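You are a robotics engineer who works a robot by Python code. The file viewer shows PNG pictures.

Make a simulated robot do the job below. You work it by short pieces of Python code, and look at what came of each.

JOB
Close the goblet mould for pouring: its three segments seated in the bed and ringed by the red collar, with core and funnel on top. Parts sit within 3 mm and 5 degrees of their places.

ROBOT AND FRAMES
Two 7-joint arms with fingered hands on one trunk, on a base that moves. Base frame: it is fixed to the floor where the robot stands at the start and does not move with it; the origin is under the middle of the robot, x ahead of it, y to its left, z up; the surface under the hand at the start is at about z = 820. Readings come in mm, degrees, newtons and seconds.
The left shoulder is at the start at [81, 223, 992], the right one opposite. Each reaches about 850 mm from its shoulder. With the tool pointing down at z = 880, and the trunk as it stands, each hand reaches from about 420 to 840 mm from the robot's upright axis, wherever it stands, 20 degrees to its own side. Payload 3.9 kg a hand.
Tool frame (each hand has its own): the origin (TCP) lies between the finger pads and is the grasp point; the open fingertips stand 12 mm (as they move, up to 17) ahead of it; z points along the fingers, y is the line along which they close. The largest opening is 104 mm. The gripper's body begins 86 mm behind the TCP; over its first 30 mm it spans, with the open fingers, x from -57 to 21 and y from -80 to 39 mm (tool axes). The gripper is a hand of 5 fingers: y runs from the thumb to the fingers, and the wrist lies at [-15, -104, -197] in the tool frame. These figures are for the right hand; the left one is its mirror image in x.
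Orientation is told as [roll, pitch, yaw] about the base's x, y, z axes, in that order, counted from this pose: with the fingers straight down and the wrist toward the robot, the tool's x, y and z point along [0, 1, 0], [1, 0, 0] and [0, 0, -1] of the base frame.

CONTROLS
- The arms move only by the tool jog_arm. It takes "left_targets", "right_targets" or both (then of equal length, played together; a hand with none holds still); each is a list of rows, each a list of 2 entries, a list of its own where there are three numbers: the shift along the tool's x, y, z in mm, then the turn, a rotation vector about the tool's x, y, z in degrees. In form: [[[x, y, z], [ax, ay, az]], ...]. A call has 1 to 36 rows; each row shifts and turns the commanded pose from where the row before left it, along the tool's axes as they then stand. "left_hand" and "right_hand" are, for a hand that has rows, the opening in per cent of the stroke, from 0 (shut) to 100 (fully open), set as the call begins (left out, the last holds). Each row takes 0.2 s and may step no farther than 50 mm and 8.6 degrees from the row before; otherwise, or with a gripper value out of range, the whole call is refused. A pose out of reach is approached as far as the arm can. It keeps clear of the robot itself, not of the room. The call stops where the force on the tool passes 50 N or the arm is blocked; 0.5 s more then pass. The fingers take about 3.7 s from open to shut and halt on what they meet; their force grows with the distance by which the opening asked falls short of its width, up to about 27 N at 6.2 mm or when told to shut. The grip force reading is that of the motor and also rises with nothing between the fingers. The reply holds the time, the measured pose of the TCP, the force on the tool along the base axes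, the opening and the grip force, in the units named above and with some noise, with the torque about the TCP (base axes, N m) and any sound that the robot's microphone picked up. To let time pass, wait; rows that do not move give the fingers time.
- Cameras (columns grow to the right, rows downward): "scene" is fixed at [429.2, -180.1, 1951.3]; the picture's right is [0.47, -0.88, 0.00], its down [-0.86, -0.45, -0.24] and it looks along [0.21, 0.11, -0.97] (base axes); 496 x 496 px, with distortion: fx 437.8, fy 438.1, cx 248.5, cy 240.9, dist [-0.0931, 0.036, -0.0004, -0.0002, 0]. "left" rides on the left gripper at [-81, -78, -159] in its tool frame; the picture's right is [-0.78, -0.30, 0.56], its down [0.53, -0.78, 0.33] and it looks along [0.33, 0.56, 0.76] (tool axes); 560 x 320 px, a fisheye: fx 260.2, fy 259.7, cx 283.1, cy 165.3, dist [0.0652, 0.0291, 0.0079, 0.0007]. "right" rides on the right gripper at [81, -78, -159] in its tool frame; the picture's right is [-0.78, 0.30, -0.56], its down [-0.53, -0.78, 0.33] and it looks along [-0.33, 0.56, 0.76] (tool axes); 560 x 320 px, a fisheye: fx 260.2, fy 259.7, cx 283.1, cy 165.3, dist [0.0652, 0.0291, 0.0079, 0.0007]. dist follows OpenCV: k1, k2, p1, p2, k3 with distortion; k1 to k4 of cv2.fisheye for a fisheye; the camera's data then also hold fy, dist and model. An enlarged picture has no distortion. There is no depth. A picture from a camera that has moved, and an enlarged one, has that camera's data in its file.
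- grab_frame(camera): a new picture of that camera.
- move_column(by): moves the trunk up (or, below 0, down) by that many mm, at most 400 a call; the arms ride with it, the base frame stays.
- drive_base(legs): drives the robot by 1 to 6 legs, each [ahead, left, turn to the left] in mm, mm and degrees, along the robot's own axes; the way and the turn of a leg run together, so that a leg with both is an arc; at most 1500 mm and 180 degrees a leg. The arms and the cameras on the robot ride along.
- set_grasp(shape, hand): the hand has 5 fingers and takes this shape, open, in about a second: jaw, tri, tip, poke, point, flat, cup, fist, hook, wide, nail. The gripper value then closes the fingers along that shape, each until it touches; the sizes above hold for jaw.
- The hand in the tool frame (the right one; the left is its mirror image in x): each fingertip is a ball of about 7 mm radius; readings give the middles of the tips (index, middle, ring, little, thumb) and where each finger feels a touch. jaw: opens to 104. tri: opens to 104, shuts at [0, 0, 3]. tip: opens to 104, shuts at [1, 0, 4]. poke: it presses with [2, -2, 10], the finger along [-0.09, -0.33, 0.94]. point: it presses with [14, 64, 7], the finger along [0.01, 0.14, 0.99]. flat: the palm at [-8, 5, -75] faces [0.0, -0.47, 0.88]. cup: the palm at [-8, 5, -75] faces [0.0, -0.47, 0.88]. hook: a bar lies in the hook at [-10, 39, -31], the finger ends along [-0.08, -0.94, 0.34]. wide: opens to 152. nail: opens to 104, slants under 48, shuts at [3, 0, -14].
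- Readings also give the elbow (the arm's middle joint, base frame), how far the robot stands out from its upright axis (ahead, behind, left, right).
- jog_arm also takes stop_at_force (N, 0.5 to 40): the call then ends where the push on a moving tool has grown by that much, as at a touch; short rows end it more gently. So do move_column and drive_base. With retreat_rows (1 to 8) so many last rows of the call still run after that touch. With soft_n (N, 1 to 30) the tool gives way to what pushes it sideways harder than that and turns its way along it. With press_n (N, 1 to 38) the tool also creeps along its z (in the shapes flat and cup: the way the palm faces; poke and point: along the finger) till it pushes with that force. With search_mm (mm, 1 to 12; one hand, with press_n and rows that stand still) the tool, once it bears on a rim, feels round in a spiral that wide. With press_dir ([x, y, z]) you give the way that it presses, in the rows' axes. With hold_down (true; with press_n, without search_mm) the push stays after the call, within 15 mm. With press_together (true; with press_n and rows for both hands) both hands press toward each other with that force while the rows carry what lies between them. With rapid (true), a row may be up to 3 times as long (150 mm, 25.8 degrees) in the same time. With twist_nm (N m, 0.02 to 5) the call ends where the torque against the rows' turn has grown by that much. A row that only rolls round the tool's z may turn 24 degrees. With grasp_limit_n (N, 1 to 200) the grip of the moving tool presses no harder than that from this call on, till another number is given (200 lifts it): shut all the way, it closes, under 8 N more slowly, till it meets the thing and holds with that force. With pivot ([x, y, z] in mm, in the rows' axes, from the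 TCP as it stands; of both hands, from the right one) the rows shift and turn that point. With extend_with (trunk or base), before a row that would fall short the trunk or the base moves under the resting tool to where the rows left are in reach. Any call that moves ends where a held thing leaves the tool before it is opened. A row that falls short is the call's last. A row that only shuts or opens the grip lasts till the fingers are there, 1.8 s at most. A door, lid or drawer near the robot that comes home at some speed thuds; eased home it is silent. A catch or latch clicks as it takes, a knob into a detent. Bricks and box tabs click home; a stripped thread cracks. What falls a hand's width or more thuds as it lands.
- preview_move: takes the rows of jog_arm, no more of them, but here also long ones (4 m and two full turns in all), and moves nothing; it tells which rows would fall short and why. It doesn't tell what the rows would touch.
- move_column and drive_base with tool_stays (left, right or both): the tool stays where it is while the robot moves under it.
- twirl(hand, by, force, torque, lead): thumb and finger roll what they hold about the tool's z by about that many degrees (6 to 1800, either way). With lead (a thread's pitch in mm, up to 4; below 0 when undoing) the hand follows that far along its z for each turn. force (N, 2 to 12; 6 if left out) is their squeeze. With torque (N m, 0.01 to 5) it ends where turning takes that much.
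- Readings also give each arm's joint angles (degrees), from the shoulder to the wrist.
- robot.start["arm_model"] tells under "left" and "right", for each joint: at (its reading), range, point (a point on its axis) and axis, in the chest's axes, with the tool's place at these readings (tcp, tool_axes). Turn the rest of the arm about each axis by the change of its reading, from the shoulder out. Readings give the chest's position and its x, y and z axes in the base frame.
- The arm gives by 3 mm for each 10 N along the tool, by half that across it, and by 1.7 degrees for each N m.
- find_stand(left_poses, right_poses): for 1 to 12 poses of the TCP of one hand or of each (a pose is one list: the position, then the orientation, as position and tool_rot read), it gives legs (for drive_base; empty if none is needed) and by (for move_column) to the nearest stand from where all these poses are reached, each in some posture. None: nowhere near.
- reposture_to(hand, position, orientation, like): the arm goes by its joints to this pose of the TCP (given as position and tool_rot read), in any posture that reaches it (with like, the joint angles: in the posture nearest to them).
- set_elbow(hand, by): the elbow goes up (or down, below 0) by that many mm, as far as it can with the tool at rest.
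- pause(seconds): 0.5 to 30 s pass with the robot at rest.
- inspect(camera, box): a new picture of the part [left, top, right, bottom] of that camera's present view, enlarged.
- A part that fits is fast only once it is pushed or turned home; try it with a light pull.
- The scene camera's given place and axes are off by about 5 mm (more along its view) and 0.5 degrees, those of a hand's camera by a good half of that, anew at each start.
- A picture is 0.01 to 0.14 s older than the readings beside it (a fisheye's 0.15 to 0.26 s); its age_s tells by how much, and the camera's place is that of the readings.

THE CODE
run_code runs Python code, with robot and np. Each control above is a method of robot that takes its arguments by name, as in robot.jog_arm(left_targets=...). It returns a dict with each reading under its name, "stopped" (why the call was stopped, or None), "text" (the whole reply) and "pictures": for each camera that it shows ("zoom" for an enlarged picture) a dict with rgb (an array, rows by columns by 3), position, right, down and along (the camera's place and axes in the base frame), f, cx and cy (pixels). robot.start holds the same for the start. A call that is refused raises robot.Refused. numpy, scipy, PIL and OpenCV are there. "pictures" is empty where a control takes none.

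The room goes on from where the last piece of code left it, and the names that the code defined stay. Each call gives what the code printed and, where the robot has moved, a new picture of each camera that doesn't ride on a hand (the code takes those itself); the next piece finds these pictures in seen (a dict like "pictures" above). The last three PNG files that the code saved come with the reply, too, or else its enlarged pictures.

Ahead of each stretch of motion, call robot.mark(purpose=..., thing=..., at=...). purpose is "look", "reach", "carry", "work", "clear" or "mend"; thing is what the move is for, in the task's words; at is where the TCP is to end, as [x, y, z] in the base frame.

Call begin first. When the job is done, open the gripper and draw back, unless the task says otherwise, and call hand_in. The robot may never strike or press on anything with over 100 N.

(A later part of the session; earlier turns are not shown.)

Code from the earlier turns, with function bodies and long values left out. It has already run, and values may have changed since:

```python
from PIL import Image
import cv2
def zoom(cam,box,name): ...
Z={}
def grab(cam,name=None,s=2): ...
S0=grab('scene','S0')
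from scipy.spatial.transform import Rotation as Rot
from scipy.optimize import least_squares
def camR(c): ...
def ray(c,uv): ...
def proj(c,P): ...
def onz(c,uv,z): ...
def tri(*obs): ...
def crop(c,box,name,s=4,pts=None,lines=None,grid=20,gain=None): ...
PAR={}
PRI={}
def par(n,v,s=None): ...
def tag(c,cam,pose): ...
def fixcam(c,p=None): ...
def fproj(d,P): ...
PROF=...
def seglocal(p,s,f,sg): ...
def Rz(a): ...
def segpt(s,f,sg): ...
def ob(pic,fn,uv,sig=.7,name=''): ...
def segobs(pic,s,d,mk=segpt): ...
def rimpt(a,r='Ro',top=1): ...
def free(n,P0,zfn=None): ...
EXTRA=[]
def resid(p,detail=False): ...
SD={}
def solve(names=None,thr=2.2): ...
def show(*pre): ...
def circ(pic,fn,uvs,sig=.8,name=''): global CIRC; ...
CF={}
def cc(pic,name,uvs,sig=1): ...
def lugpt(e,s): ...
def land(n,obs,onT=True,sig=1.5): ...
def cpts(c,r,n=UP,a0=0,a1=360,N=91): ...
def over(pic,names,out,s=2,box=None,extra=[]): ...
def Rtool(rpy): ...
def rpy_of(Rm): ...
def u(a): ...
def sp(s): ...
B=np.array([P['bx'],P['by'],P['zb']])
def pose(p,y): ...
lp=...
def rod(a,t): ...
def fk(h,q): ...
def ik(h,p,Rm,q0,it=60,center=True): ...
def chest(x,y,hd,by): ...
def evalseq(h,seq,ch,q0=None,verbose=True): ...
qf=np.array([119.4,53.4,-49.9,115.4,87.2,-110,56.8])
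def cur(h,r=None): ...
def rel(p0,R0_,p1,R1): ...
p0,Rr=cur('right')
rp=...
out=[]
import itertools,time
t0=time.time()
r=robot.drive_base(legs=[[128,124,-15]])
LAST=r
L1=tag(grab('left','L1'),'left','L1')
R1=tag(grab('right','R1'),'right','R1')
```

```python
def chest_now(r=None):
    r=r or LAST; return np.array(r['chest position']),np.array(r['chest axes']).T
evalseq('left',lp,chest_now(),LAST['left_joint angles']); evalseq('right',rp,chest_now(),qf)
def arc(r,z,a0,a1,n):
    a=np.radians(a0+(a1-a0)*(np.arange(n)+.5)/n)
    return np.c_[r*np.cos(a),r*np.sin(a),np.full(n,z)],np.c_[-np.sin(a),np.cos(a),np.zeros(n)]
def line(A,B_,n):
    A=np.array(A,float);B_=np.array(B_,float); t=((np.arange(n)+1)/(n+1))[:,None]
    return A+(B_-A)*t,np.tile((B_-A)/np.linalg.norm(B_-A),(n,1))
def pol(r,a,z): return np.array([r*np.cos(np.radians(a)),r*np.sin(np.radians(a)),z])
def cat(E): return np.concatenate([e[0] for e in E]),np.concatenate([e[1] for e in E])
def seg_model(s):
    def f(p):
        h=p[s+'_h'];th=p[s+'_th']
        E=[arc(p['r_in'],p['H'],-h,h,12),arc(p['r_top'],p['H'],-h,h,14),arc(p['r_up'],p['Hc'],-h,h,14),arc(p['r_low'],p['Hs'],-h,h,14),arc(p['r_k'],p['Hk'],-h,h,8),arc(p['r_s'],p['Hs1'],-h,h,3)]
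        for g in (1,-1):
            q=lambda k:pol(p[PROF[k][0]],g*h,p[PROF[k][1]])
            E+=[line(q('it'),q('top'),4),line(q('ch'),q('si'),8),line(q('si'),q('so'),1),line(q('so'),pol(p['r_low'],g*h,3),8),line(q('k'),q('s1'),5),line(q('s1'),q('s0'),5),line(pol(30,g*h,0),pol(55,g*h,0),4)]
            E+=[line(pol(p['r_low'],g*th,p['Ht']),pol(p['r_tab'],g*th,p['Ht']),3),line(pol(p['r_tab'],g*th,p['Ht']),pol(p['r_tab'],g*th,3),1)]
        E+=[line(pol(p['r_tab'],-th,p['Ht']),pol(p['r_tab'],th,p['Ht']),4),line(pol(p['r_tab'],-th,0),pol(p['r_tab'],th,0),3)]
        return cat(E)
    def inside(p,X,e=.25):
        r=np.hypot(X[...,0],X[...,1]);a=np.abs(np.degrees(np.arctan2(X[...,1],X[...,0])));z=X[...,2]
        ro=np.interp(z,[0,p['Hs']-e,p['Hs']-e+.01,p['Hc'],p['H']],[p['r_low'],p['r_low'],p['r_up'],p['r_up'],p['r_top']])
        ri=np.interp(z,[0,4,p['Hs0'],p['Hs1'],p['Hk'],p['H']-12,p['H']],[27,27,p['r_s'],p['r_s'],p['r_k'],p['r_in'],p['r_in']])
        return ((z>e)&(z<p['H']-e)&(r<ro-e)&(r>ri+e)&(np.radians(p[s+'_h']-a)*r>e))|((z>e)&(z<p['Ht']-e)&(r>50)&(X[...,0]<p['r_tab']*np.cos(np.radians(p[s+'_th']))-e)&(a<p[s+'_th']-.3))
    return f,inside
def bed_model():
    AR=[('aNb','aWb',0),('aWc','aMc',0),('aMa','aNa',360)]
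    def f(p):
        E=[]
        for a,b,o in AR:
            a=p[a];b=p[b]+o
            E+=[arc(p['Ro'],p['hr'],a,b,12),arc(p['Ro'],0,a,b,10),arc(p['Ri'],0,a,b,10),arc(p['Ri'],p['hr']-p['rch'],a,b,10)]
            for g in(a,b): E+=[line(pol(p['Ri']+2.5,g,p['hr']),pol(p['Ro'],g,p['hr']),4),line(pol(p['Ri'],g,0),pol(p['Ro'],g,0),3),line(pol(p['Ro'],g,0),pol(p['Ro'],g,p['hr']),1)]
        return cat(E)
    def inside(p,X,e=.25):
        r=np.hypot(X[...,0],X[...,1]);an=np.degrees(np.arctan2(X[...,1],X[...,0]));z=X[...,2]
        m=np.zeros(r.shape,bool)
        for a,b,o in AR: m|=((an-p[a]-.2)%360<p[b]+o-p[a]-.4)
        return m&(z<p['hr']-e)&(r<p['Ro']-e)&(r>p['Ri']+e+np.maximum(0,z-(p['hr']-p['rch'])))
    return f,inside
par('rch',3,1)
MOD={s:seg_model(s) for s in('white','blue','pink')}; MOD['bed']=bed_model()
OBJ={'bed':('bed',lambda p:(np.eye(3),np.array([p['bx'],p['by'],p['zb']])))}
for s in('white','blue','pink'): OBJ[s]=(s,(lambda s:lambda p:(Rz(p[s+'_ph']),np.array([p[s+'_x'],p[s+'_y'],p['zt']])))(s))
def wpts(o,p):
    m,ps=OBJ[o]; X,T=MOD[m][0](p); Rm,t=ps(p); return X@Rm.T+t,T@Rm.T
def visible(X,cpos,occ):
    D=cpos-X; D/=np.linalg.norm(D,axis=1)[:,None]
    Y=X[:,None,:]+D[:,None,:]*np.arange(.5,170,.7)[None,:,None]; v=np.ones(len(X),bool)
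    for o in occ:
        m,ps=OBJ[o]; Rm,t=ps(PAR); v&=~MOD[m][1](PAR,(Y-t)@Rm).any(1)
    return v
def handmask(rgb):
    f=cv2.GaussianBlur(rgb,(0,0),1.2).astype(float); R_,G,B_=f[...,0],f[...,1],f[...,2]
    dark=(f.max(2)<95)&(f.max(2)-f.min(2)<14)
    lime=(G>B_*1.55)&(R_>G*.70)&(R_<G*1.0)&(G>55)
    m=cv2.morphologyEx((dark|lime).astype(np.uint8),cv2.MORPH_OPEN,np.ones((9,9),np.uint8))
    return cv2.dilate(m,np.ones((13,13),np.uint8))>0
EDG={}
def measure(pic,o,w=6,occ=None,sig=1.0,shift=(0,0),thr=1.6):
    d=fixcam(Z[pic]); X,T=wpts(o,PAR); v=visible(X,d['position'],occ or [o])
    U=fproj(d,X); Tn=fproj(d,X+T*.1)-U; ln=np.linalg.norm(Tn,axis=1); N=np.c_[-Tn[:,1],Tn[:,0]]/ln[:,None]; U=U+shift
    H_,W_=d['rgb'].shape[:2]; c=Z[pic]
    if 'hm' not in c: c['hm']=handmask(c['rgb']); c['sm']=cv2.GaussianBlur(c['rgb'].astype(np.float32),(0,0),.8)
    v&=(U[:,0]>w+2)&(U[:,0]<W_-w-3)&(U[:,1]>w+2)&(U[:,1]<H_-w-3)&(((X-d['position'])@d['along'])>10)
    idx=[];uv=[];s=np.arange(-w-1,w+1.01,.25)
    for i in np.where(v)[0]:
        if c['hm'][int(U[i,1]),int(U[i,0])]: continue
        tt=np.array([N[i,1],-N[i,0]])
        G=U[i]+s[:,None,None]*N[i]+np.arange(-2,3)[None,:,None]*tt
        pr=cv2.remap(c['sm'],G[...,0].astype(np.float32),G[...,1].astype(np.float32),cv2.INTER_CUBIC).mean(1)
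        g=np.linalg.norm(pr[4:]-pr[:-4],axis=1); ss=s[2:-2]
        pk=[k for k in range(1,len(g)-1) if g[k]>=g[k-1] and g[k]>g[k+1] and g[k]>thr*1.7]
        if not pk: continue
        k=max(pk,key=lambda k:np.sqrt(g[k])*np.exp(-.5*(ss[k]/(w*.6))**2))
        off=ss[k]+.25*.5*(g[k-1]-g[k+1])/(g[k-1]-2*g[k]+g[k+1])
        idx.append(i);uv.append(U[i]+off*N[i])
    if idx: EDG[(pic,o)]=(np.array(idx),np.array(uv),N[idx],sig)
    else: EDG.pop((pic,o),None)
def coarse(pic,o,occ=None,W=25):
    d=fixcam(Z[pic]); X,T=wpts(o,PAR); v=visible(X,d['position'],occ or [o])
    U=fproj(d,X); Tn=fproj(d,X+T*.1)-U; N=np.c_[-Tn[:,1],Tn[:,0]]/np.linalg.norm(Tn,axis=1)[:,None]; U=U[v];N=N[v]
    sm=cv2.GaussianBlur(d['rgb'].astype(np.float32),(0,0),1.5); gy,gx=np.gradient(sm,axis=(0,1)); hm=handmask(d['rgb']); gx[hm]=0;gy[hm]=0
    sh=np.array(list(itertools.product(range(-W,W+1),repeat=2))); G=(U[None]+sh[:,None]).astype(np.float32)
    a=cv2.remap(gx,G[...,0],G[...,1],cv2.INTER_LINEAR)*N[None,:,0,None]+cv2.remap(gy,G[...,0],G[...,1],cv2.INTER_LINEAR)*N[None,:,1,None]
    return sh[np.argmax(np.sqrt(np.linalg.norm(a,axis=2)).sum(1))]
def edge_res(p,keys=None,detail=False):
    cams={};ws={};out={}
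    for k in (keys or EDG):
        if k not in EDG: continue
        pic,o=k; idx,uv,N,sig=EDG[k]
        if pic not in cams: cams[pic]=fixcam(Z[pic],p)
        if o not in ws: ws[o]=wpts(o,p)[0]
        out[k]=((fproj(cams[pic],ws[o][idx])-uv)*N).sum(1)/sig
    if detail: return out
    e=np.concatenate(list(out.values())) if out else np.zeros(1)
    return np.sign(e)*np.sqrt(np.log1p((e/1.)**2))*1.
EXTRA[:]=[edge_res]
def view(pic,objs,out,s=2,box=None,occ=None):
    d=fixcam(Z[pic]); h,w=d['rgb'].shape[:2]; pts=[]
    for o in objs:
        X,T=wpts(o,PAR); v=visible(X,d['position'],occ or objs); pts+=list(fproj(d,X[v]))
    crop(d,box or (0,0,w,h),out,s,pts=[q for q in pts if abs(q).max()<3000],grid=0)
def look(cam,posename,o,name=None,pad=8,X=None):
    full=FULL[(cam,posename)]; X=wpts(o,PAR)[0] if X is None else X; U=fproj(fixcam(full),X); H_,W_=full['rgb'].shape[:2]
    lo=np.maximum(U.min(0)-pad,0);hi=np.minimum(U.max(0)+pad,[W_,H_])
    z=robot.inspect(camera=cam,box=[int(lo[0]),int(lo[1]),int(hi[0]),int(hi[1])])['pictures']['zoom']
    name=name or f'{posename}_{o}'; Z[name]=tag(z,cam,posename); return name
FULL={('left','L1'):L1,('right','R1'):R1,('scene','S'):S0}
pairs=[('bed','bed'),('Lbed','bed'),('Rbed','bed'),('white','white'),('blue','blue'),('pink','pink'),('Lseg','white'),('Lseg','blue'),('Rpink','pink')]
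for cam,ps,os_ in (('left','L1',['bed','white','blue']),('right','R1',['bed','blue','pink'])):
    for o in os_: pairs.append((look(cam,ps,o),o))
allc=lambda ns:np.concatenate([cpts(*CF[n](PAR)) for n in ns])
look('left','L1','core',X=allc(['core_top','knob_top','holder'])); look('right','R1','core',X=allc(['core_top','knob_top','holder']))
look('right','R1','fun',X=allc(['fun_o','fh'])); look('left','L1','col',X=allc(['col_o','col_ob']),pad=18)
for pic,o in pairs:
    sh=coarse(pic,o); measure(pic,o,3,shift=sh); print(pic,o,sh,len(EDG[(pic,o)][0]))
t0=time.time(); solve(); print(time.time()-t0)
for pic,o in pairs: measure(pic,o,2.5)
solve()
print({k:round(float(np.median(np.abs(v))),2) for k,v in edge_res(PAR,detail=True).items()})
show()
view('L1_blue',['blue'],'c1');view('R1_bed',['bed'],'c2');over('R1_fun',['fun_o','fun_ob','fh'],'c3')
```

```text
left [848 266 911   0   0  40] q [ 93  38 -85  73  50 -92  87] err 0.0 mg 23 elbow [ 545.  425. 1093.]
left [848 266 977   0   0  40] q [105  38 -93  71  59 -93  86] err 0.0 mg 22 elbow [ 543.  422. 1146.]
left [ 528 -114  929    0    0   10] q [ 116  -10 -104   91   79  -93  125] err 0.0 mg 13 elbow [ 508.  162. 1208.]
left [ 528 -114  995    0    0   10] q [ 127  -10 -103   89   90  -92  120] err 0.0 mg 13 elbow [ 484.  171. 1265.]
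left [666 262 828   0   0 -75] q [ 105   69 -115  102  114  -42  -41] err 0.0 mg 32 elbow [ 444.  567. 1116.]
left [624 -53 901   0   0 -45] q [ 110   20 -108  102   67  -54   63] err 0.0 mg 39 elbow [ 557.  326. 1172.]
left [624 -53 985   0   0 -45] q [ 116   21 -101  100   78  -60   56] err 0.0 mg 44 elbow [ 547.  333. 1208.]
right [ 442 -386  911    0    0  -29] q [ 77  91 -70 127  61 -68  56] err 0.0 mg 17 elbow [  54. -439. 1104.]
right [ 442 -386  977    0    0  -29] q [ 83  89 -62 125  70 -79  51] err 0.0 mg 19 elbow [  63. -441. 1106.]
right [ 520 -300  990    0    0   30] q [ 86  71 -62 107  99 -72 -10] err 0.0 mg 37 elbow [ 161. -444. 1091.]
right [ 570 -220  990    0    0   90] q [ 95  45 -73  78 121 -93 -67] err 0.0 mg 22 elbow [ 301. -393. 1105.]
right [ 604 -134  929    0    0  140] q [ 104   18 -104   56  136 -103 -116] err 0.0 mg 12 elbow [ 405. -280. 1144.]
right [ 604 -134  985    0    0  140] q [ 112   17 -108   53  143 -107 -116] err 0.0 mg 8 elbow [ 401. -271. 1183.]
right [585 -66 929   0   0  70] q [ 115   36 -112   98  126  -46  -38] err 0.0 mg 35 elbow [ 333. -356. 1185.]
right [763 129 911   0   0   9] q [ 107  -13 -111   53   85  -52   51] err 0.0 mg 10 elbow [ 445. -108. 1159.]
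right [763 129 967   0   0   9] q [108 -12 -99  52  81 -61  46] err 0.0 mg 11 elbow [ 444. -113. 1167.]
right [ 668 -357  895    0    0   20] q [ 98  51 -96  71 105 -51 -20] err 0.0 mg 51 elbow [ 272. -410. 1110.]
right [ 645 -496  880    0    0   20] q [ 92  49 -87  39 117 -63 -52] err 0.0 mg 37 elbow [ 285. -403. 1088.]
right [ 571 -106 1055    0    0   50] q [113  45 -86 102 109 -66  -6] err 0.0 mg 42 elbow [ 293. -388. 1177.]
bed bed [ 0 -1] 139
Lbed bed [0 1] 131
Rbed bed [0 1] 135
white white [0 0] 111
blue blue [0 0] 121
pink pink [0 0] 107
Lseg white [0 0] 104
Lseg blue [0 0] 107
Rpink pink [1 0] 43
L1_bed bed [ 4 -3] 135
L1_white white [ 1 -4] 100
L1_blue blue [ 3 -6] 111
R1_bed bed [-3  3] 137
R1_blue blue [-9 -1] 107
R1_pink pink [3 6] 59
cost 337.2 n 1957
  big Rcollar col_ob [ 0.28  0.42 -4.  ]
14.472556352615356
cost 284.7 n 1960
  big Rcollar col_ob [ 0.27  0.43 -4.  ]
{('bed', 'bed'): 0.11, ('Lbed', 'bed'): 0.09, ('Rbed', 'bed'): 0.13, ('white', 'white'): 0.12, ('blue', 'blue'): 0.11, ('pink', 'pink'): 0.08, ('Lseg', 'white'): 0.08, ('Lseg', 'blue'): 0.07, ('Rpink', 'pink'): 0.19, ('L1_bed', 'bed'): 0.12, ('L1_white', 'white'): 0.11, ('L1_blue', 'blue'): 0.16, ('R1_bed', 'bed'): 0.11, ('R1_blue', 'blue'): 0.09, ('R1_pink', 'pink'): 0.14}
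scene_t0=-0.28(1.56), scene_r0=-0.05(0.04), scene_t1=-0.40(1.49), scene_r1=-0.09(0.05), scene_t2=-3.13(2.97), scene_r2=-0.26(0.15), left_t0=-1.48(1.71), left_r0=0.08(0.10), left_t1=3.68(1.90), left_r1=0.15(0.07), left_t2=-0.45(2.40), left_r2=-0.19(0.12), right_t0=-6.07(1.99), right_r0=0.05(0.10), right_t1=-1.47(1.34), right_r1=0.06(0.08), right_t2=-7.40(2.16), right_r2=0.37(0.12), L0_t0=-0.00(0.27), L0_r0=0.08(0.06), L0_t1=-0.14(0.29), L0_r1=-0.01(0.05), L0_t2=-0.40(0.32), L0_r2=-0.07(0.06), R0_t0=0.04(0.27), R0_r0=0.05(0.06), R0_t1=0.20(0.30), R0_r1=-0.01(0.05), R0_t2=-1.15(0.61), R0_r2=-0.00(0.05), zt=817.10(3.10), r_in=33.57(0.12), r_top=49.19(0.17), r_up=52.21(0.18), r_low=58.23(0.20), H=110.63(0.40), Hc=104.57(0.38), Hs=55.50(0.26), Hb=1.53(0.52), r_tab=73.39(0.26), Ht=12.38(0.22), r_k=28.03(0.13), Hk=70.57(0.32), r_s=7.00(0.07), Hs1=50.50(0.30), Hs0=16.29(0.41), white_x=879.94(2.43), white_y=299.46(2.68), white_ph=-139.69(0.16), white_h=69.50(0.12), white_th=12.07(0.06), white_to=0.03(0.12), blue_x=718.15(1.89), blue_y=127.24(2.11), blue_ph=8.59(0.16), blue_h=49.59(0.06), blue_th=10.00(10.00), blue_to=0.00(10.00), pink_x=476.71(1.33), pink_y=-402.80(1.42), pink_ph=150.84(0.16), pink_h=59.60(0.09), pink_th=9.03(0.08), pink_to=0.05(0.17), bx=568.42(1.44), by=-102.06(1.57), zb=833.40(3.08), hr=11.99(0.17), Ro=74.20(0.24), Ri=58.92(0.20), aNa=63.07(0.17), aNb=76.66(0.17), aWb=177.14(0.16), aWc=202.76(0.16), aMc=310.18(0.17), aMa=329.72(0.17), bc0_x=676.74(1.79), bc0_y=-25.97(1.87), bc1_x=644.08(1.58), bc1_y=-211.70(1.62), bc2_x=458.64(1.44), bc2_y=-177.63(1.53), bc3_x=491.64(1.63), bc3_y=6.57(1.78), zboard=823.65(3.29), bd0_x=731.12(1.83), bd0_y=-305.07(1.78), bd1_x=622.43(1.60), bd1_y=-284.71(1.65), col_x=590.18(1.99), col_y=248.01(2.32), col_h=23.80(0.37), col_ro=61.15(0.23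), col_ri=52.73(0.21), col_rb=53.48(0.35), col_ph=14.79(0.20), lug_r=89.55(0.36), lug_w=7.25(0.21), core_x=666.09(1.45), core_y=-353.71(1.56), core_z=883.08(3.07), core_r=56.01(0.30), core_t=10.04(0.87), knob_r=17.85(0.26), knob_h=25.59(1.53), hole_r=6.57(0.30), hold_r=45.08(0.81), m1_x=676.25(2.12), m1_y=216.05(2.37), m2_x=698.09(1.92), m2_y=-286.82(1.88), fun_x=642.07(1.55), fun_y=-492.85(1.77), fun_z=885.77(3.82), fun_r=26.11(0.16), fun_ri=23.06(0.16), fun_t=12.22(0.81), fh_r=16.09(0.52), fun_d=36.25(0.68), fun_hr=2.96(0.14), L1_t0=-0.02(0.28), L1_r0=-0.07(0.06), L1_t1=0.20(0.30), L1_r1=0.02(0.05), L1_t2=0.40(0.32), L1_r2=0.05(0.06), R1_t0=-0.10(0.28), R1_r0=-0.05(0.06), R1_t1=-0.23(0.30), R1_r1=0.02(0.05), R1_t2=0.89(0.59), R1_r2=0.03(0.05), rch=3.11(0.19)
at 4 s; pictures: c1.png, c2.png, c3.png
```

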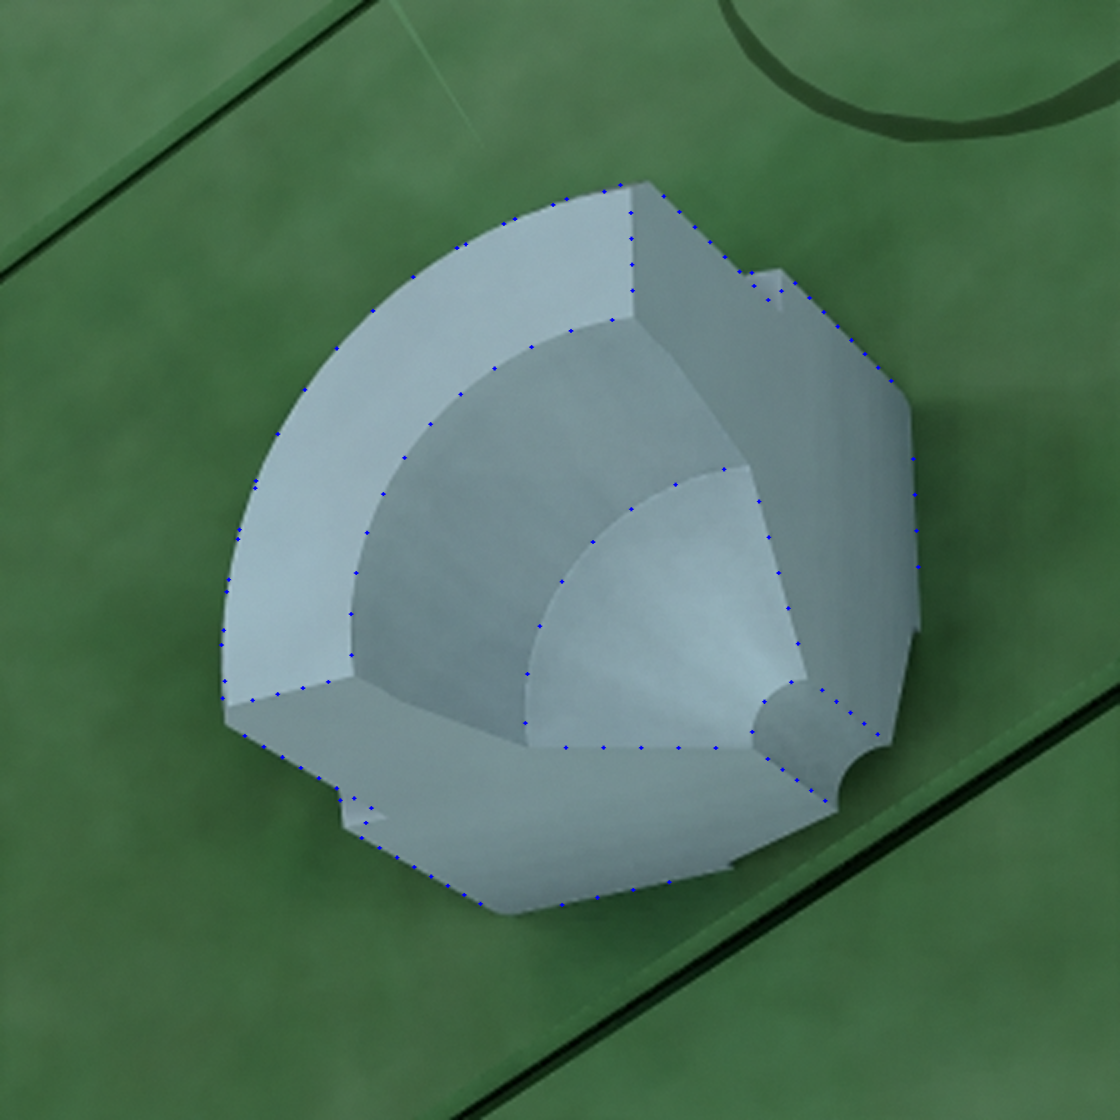

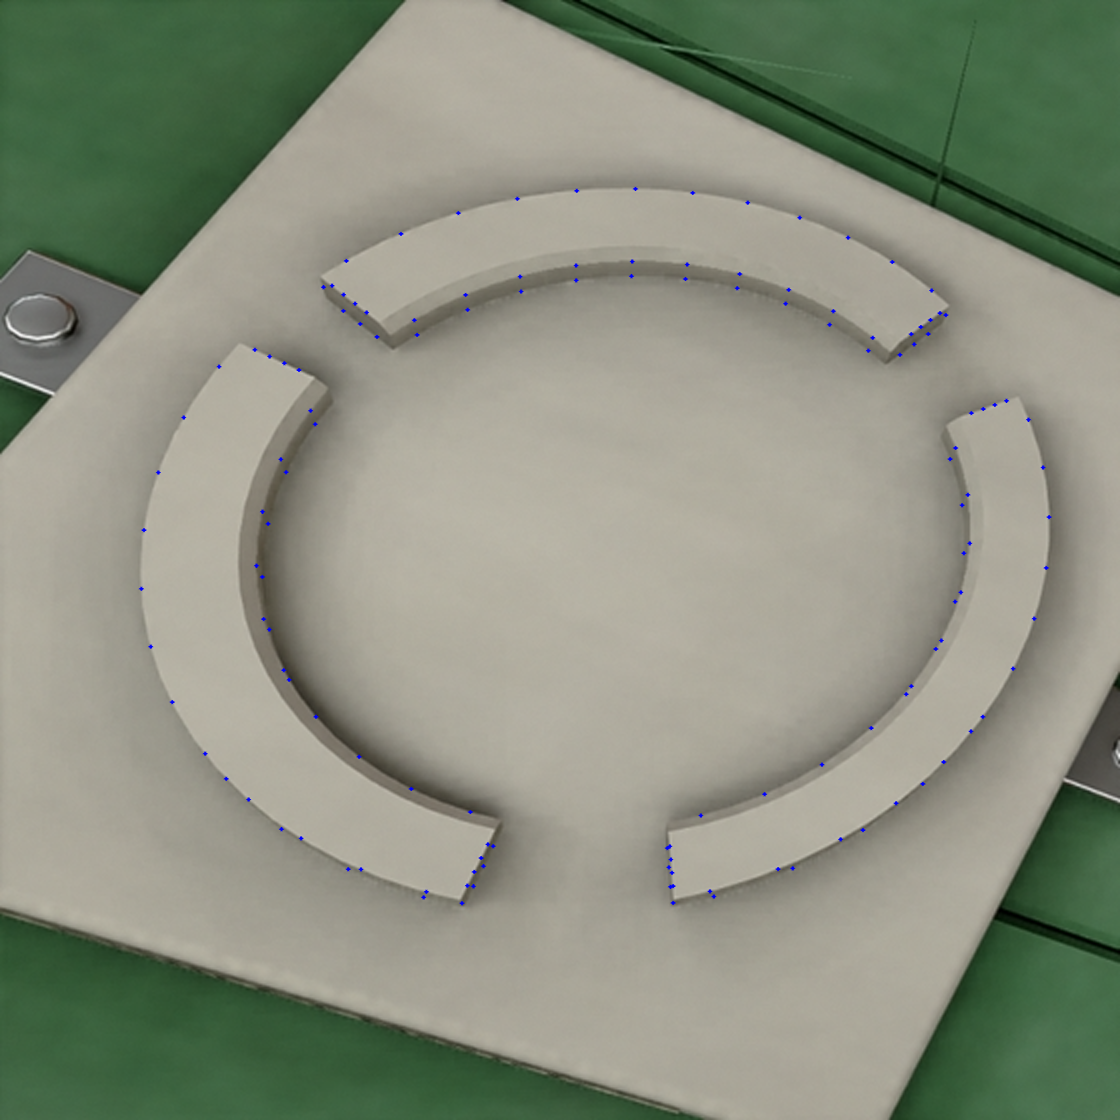

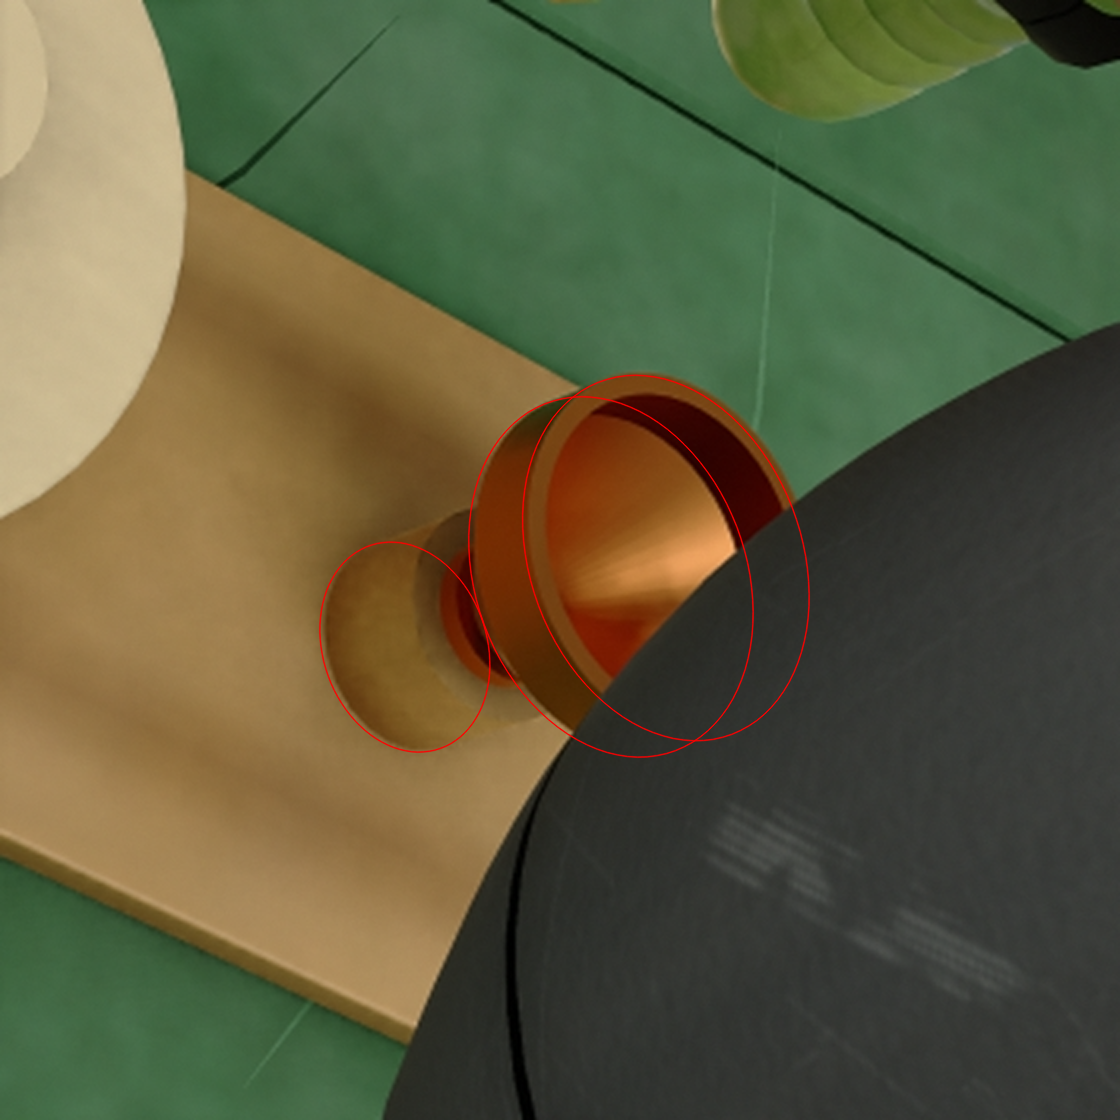

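```python
for n,s in dict(od_x=4,od_y=4,od_z=1.5,od_rx=.15,od_ry=.15,od_rz=.4).items(): par(n,0,s)
def tag(c,cam,pose):
    c['cam']=cam; c['pose']=pose; c['R']=camR(c)
    if cam!='scene':
        for i in range(3): par(f'{pose}_t{i}',0,.6); par(f'{pose}_r{i}',0,.11)
    return c
for c in Z.values(): tag(c,c['cam'],c['pose'])
def rv(r):
    r=np.radians(r); a=np.linalg.norm(r)
    return np.eye(3) if a<1e-15 else rod(r/a,a)
def fixcam(c,p=None):
    p=p or PAR; cam=c['cam']
    t=np.array([p[f'{cam}_t{i}'] for i in range(3)]); r=np.array([p[f'{cam}_r{i}'] for i in range(3)])
    if cam!='scene':
        t=t+np.array([p[f"{c['pose']}_t{i}"] for i in range(3)]); r=r+np.array([p[f"{c['pose']}_r{i}"] for i in range(3)])
    Rm=c['R']@rv(r); pos=c['position']+c['R']@t
    if c['pose'] in('L0','R0'):
        Q=rv([p['od_rx'],p['od_ry'],p['od_rz']]); o=np.array([0,0,900.]); Rm=Q@Rm; pos=Q@(pos-o)+o+[p['od_x'],p['od_y'],p['od_z']]
    d=dict(c); d['position']=pos; d['right'],d['down'],d['along']=Rm.T; d['Rf']=Rm
    return d
PAR['blue_th']=6.05;PRI['blue_th']=(6.05,.3)
solve(); show('zt','zb','bx','by','white','blue','pink','scene','left','right','od','H','r_')
```

```text
cost 249.5 n 1960
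  big Rcollar col_ob [ 0.48  0.81 -3.99]
scene_t0=3.96(2.11), scene_r0=-0.08(0.04), scene_t1=0.60(1.76), scene_r1=-0.09(0.05), scene_t2=-3.07(4.53), scene_r2=-0.30(0.16), left_t0=1.28(1.79), left_r0=-0.01(0.12), left_t1=-0.58(1.70), left_r1=0.17(0.10), left_t2=-0.46(2.42), left_r2=-0.18(0.14), right_t0=-2.05(1.79), right_r0=0.04(0.12), right_t1=-0.93(1.65), right_r1=0.01(0.10), right_t2=-4.52(2.46), right_r2=0.29(0.14), zt=817.94(4.54), r_in=33.54(0.24), r_top=49.13(0.34), r_up=52.14(0.36), r_low=58.16(0.40), H=110.56(0.78), Hc=104.50(0.74), Hs=55.47(0.42), Hb=1.55(0.52), r_tab=73.32(0.51), Ht=12.42(0.23), r_k=27.99(0.21), Hk=70.53(0.54), r_s=6.99(0.08), Hs1=50.48(0.43), Hs0=16.27(0.42), white_x=879.62(3.65), white_y=294.45(3.00), white_ph=-139.66(0.18), white_h=69.48(0.12), white_th=12.06(0.06), white_to=0.03(0.12), blue_x=718.21(2.67), blue_y=122.38(2.08), blue_ph=8.63(0.18), blue_h=49.59(0.06), blue_th=6.05(0.30), blue_to=0.00(10.00), pink_x=477.45(2.12), pink_y=-407.21(3.15), pink_ph=150.90(0.18), pink_h=59.62(0.09), pink_th=9.03(0.08), pink_to=0.07(0.17), bx=568.80(2.02), by=-106.73(1.81), zb=834.41(4.45), zboard=824.81(4.64), od_x=-1.67(1.25), od_y=-0.54(1.20), od_z=0.20(0.95), od_rx=-0.03(0.09), od_ry=-0.13(0.09), od_rz=-0.01(0.10)
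at 4 s; pictures: none, as the robot has not moved
```

```python
def brief(r,h):
    print(r['stopped'],'|',*[f"{k}={r.get(h+'_'+k)}" for k in('position','tool_rot','ft_force','wrist_torque','grip_width','grasp_force','joint angles')],sep=' ')
    known=set(robot.start)
    for k,v in r.items():
        if k not in known: print('   ',k,v)
g=sp('pink')+42.5*u(PAR['pink_ph'])
robot.mark(purpose='reach',thing='pink mould segment',at=[float(g[0]),float(g[1]),914])
r=robot.set_grasp(shape='tri',hand='right'); LAST=r; print(r['right_fingertips'])
try:
    r=robot.reposture_to(hand='right',position=[float(g[0]),float(g[1]),1000],orientation=[0,0,-29.1],like=[86,87,-60,124,72,-82,50]); LAST=r; print(r['text'])
except robot.Refused as e: print('refused',e)
```

```text
[[8.9, 58.4, 3.5], [-9.0, 59.0, 3.7], [-24.8, -6.8, -53.0], [-36.4, -8.8, -56.7], [0.7, -58.9, 1.8]]
clock: 11.0
left_position: [621.2, 153.3, 1203.7]
left_tool_rot: [0.0, -0.1, -14.9]
left_ft_force: [-0.5, 0.8, -0.2]
left_wrist_torque: [0.06, -0.01, -0.01]
left_grip_width: 103.9
left_grasp_force: 0.0
left_shape: jaw
left_fingertips: [[-5.7, 57.7, 2.9], [11.0, 59.3, 4.4], [27.7, 59.7, 0.2], [42.1, 56.6, -19.5], [0.1, -58.7, 2.0]]
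left_joint angles: [115.8, 36.9, -55.8, 101.3, 79.9, -115.2, 57.9]
left_elbow: [530.8, 426.4, 1205.5]
right_position: [441.3, -387.1, 1000.3]
right_tool_rot: [0.1, 0.1, -29.0]
right_ft_force: [0.1, 0.5, -0.5]
right_wrist_torque: [-0.01, 0.01, -0.02]
right_grip_width: 102.2
right_grasp_force: 0.0
right_shape: tri
right_fingertips: [[8.9, 58.4, 3.5], [-9.0, 59.0, 3.7], [-25.2, -7.7, -53.9], [-36.0, -8.6, -61.3], [-0.5, -60.3, 1.5]]
right_joint angles: [89.1, 88.3, -62.8, 124.2, 73.1, -82.7, 49.3]
right_elbow: [66.4, -443.4, 1108.4]
trunk travel left (down, up): [-222.0, 169.0]
robot x, y, heading: [144.9, 109.3, -14.6]
stands out: [528.0, 407.0, 484.0, 618.0]
chest position: [142.3, 106.7, 1103.7]
chest axes: [[0.9611, -0.2549, -0.1061], [0.2564, 0.9666, 0.001], [0.1023, -0.0282, 0.9944]]
at 11 s; pictures: scene
```

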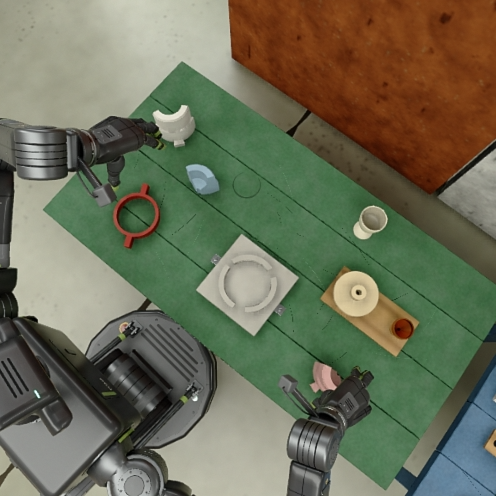

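```python
TOOL={}
def snap(cam,ps,save=None):
    r=robot.grab_frame(camera=cam); c=tag(r['pictures'][cam],cam,ps); FULL[(cam,ps)]=c
    if save:
        im=Image.fromarray(c['rgb']); im.resize((im.width*2,im.height*2),Image.LANCZOS).save(save+'.png')
    return r
r=snap('right','R2','c1'); print(r.keys(), r['text'][:300])
def posen(ps): return [f'{ps}_{a}{i}' for a in 'tr' for i in range(3)]
def local(names,keys,pri=True):
    def f(x):
        p=dict(PAR); p.update(zip(names,x))
        return np.r_[edge_res(p,keys),[(p[n]-PRI[n][0])/PRI[n][1] for n in names if n in PRI]]
    r=least_squares(f,[PAR[n] for n in names],max_nfev=30); PAR.update(zip(names,map(float,r.x)))
    SD.update(zip(names,np.sqrt(np.abs(np.diag(np.linalg.pinv(r.jac.T@r.jac))))))
def lock(prs,names,occ=None,W=25):
    for pic,o in prs:
        sh=coarse(pic,o,occ,W); measure(pic,o,6,occ,shift=sh)
    local(names,prs)
    for w in (5,3,2.5):
        for pic,o in prs: measure(pic,o,w,occ)
        local(names,prs)
    print({k:(len(v),round(float(np.median(np.abs(v))),2)) for k,v in edge_res(PAR,prs,True).items()})
prs=[(look('right','R2',o),o) for o in('pink','bed')]
look('right','R2','core',X=allc(['core_top','knob_top','holder'])); look('right','R2','fun',X=allc(['fun_o','fh']))
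lock(prs,posen('R2')); solve(); show('zt','zb','bx','by','pink','right','R2','H','r_')
view('R2_pink',['pink'],'c2'); over('R2_fun',['fun_o','fun_ob','fh'],'c3')
```

```text
dict_keys(['stopped', 'text', 'taken', 'pictures']) taken
{('R2_pink', 'pink'): (102, 0.12), ('R2_bed', 'bed'): (63, 0.18)}
cost 264.7 n 2125
  big Rcollar col_ob [ 0.33  0.88 -4.16]
right_t0=-1.62(1.65), right_r0=0.10(0.11), right_t1=-1.52(1.54), right_r1=0.01(0.09), right_t2=-3.77(2.33), right_r2=0.27(0.13), zt=819.66(3.03), r_in=33.41(0.13), r_top=48.94(0.19), r_up=51.94(0.20), r_low=57.94(0.22), H=110.15(0.44), Hc=104.12(0.42), Hs=55.28(0.27), Hb=1.56(0.52), r_tab=73.05(0.29), Ht=12.40(0.21), r_k=27.90(0.13), Hk=70.25(0.34), r_s=6.96(0.07), Hs1=50.32(0.30), Hs0=16.23(0.41), pink_x=479.02(1.91), pink_y=-406.22(2.08), pink_ph=150.97(0.16), pink_h=59.62(0.08), pink_th=9.04(0.06), pink_to=0.08(0.17), bx=569.60(1.86), by=-106.80(1.67), zb=835.93(2.98), zboard=826.51(3.19), R2_t0=0.40(0.48), R2_r0=0.04(0.08), R2_t1=0.33(0.53), R2_r1=0.06(0.08), R2_t2=-0.04(0.55), R2_r2=0.05(0.07)
at 11 s; pictures: c1.png, c2.png, c3.png
```

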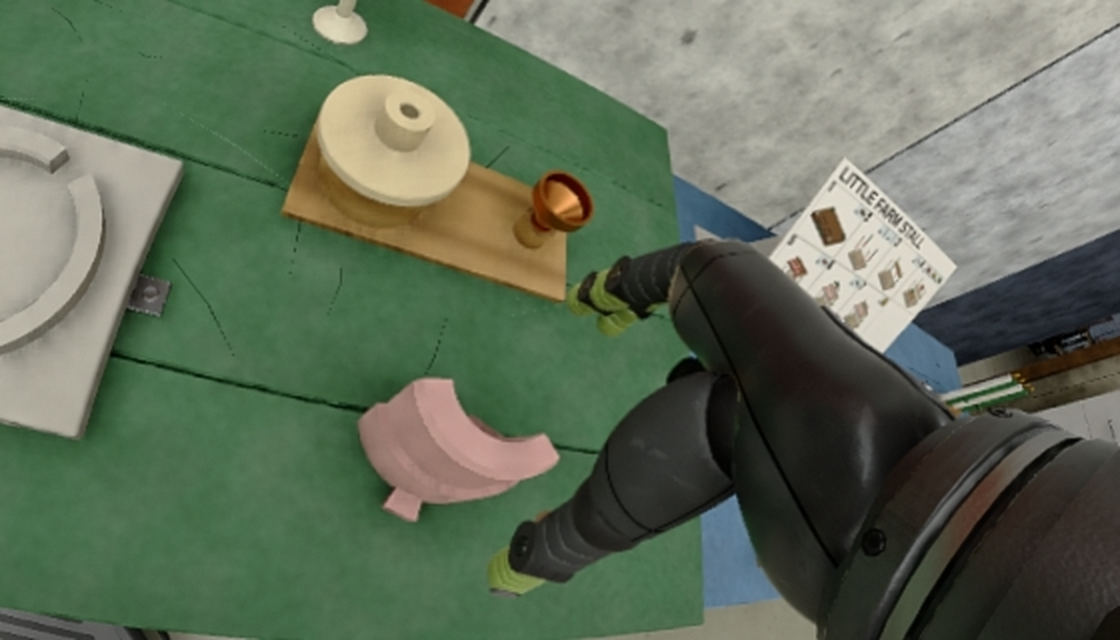

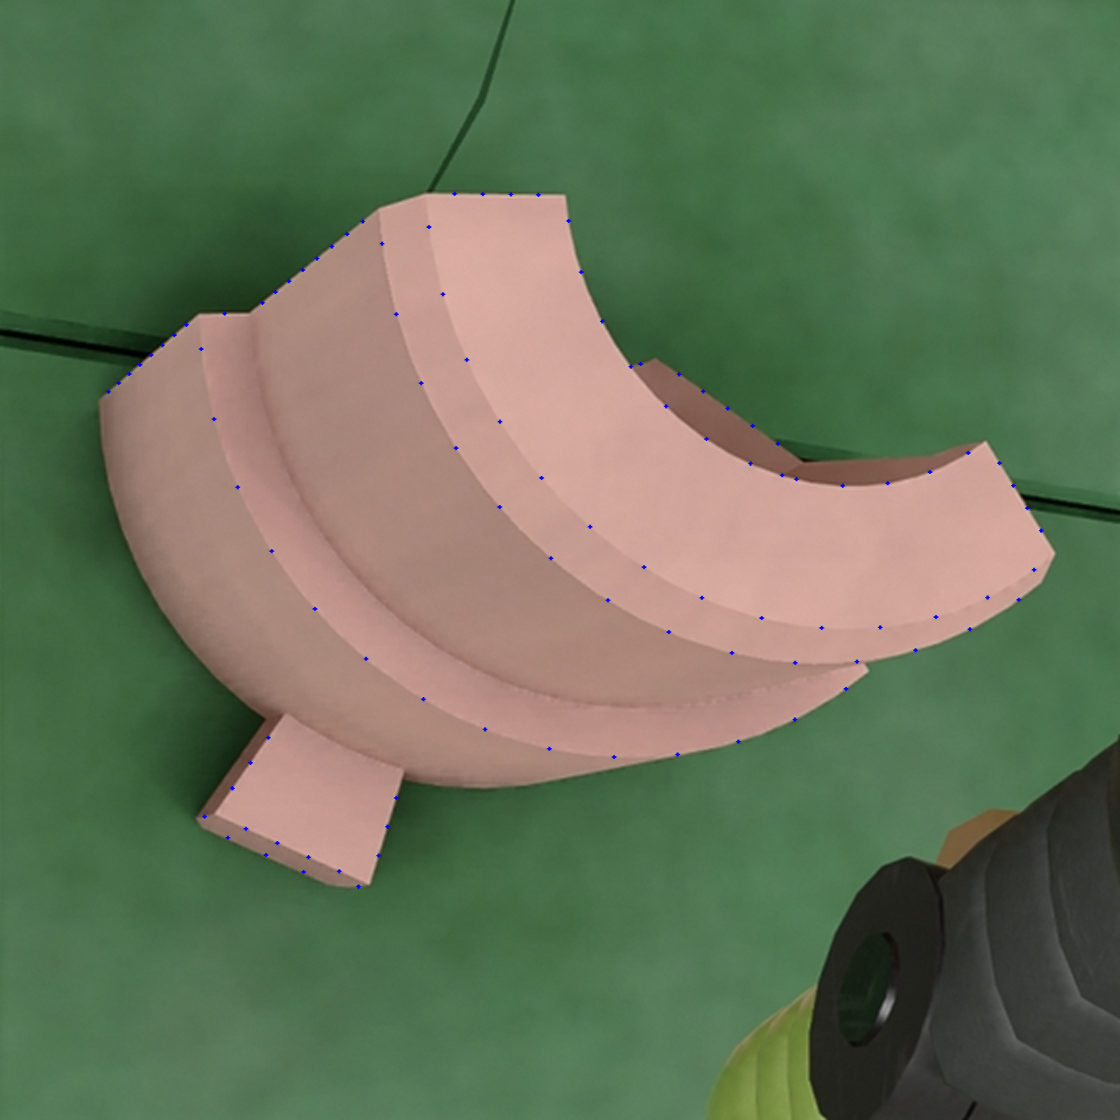

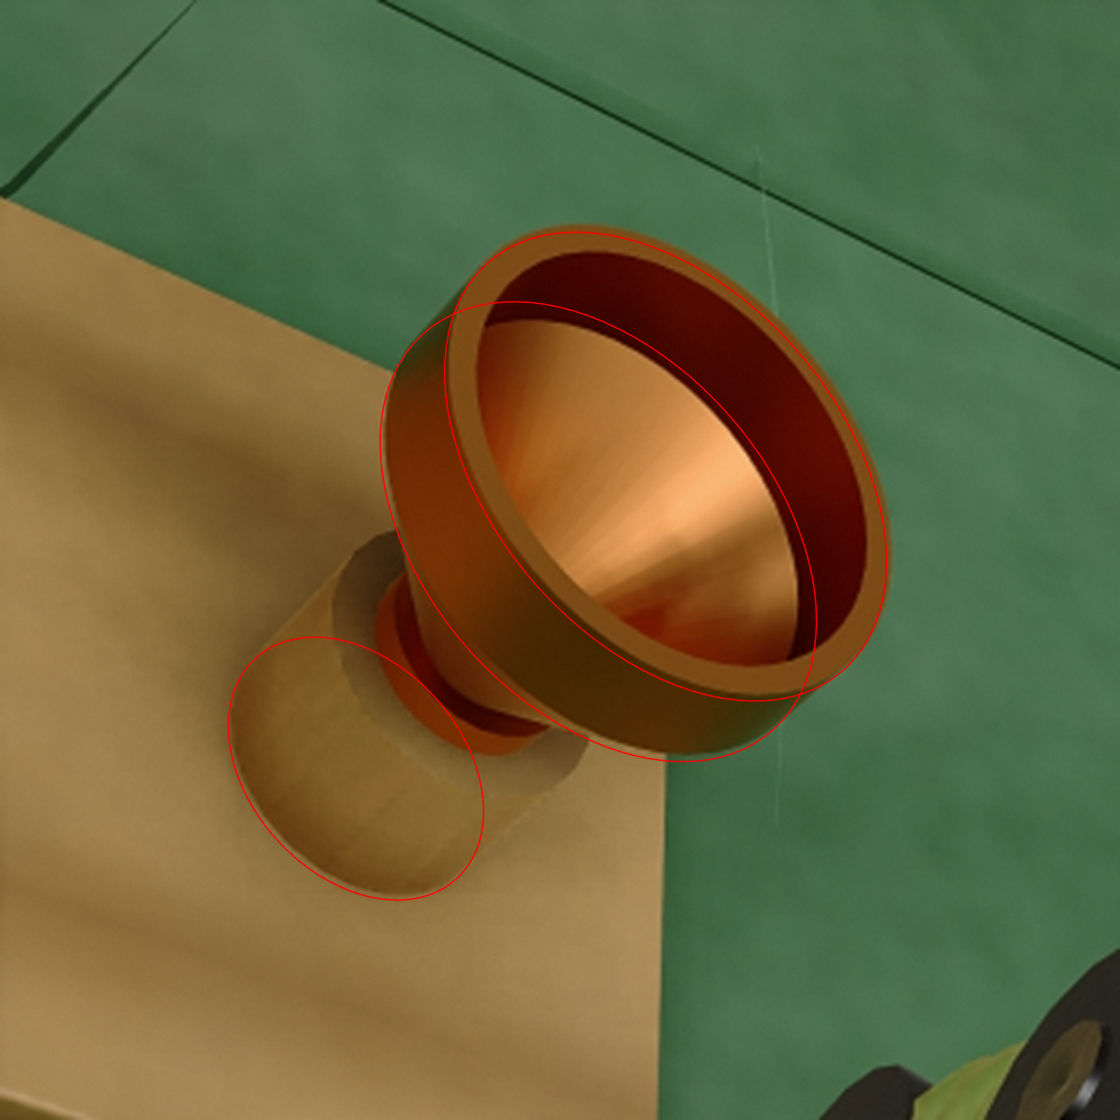

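```python
from scipy.spatial.transform import Slerp
from scipy.ndimage import gaussian_filter1d
def plan(h,wps,v=36,w=7.0,blend=12,start=None,ease=True):
    """wps: list of (pos,R). Smooth rows through them."""
    p0,Ra=start or cur(h); Ps=[p0]+[np.array(a,float) for a,_ in wps]; Rs=[Ra]+[b for _,b in wps]
    dur=[max(np.linalg.norm(Ps[i+1]-Ps[i])/v,np.degrees(Rot.from_matrix(Rs[i].T@Rs[i+1]).magnitude())/w,1e-3) for i in range(len(wps))]
    T=np.r_[0,np.cumsum(dur)]; tt=np.linspace(0,T[-1],1001)
    X=np.c_[[np.interp(tt,T,[q[k] for q in Ps]) for k in range(3)]].T
    if blend and len(wps)>1:
        sg=min(blend/v/T[-1]*1000,200); Xe=np.r_[2*X[0]-X[:0:-1],X,2*X[-1]-X[-2::-1]]; X=gaussian_filter1d(Xe,sg,axis=0)[1000:2001]
    sl=Slerp(T,Rot.from_matrix(Rs))
    n=int(np.ceil(T[-1]+(1.7 if ease else 0))); wt=np.ones(n)
    if ease and n>=4: wt[0]=wt[-1]=.4; wt[1]=wt[-2]=.75
    elif ease and n==3: wt[0]=wt[-1]=.6
    s=np.minimum(np.cumsum(wt)/wt.sum()*T[-1],T[-1]); rows=[];pp,RR=p0,Ra
    for t in s:
        q=np.array([np.interp(t,tt,X[:,k]) for k in range(3)]); Q=sl(t).as_matrix(); rows.append(rel(pp,RR,q,Q)); pp,RR=q,Q
    return rows
ZR=[[0,0,0],[0,0,0]]
def jog(h,rows,grip=None,**kw):
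    global LAST
    a={h+'_targets':rows}
    if grip is not None: a[h+'_hand']=grip
    LAST=robot.jog_arm(**a,**kw); brief(LAST,h); return LAST
def Y(y): return Rtool([0,0,y])
g=sp('pink')+41.2*u(PAR['pink_ph'])+[0,0,PAR['H']-17]; print(g)
rows=plan('right',[(g,Y(PAR['pink_ph']-180))],v=14)
r=jog('right',rows,grip=45); print(r['right_fingertips'])
snap('right','R3','c1')
prs=[(look('right','R3','pink'),'pink')]; lock(prs,posen('R3')); show('R3'); view('R3_pink',['pink'],'c2')
```

```text
[ 442.99 -386.23  912.81]
None | position=[441.7, -385.0, 911.0] tool_rot=[0.1, 0.0, -29.0] ft_force=[0.7, 0.8, 0.2] wrist_torque=[0.0, 0.01, -0.02] grip_width=46.4 grasp_force=0.1 joint angles=[78.4, 90.8, -70.5, 127.1, 61.4, -68.5, 56.0]
    right joints allow a turn about the tool's z of [120.0, -210.0]
[[9.4, 30.0, 3.9], [-8.4, 31.5, 4.0], [-25.8, -7.2, -56.2], [-37.3, -8.0, -61.3], [0.2, -30.6, 3.4]]
{('R3_pink', 'pink'): (66, 0.23)}
R3_t0=1.77(0.25), R3_r0=-0.07(0.07), R3_t1=-0.37(0.26), R3_r1=0.08(0.07), R3_t2=-1.45(0.34), R3_r2=0.01(0.07)
at 13 s; pictures: scene, c1.png, c2.png
```

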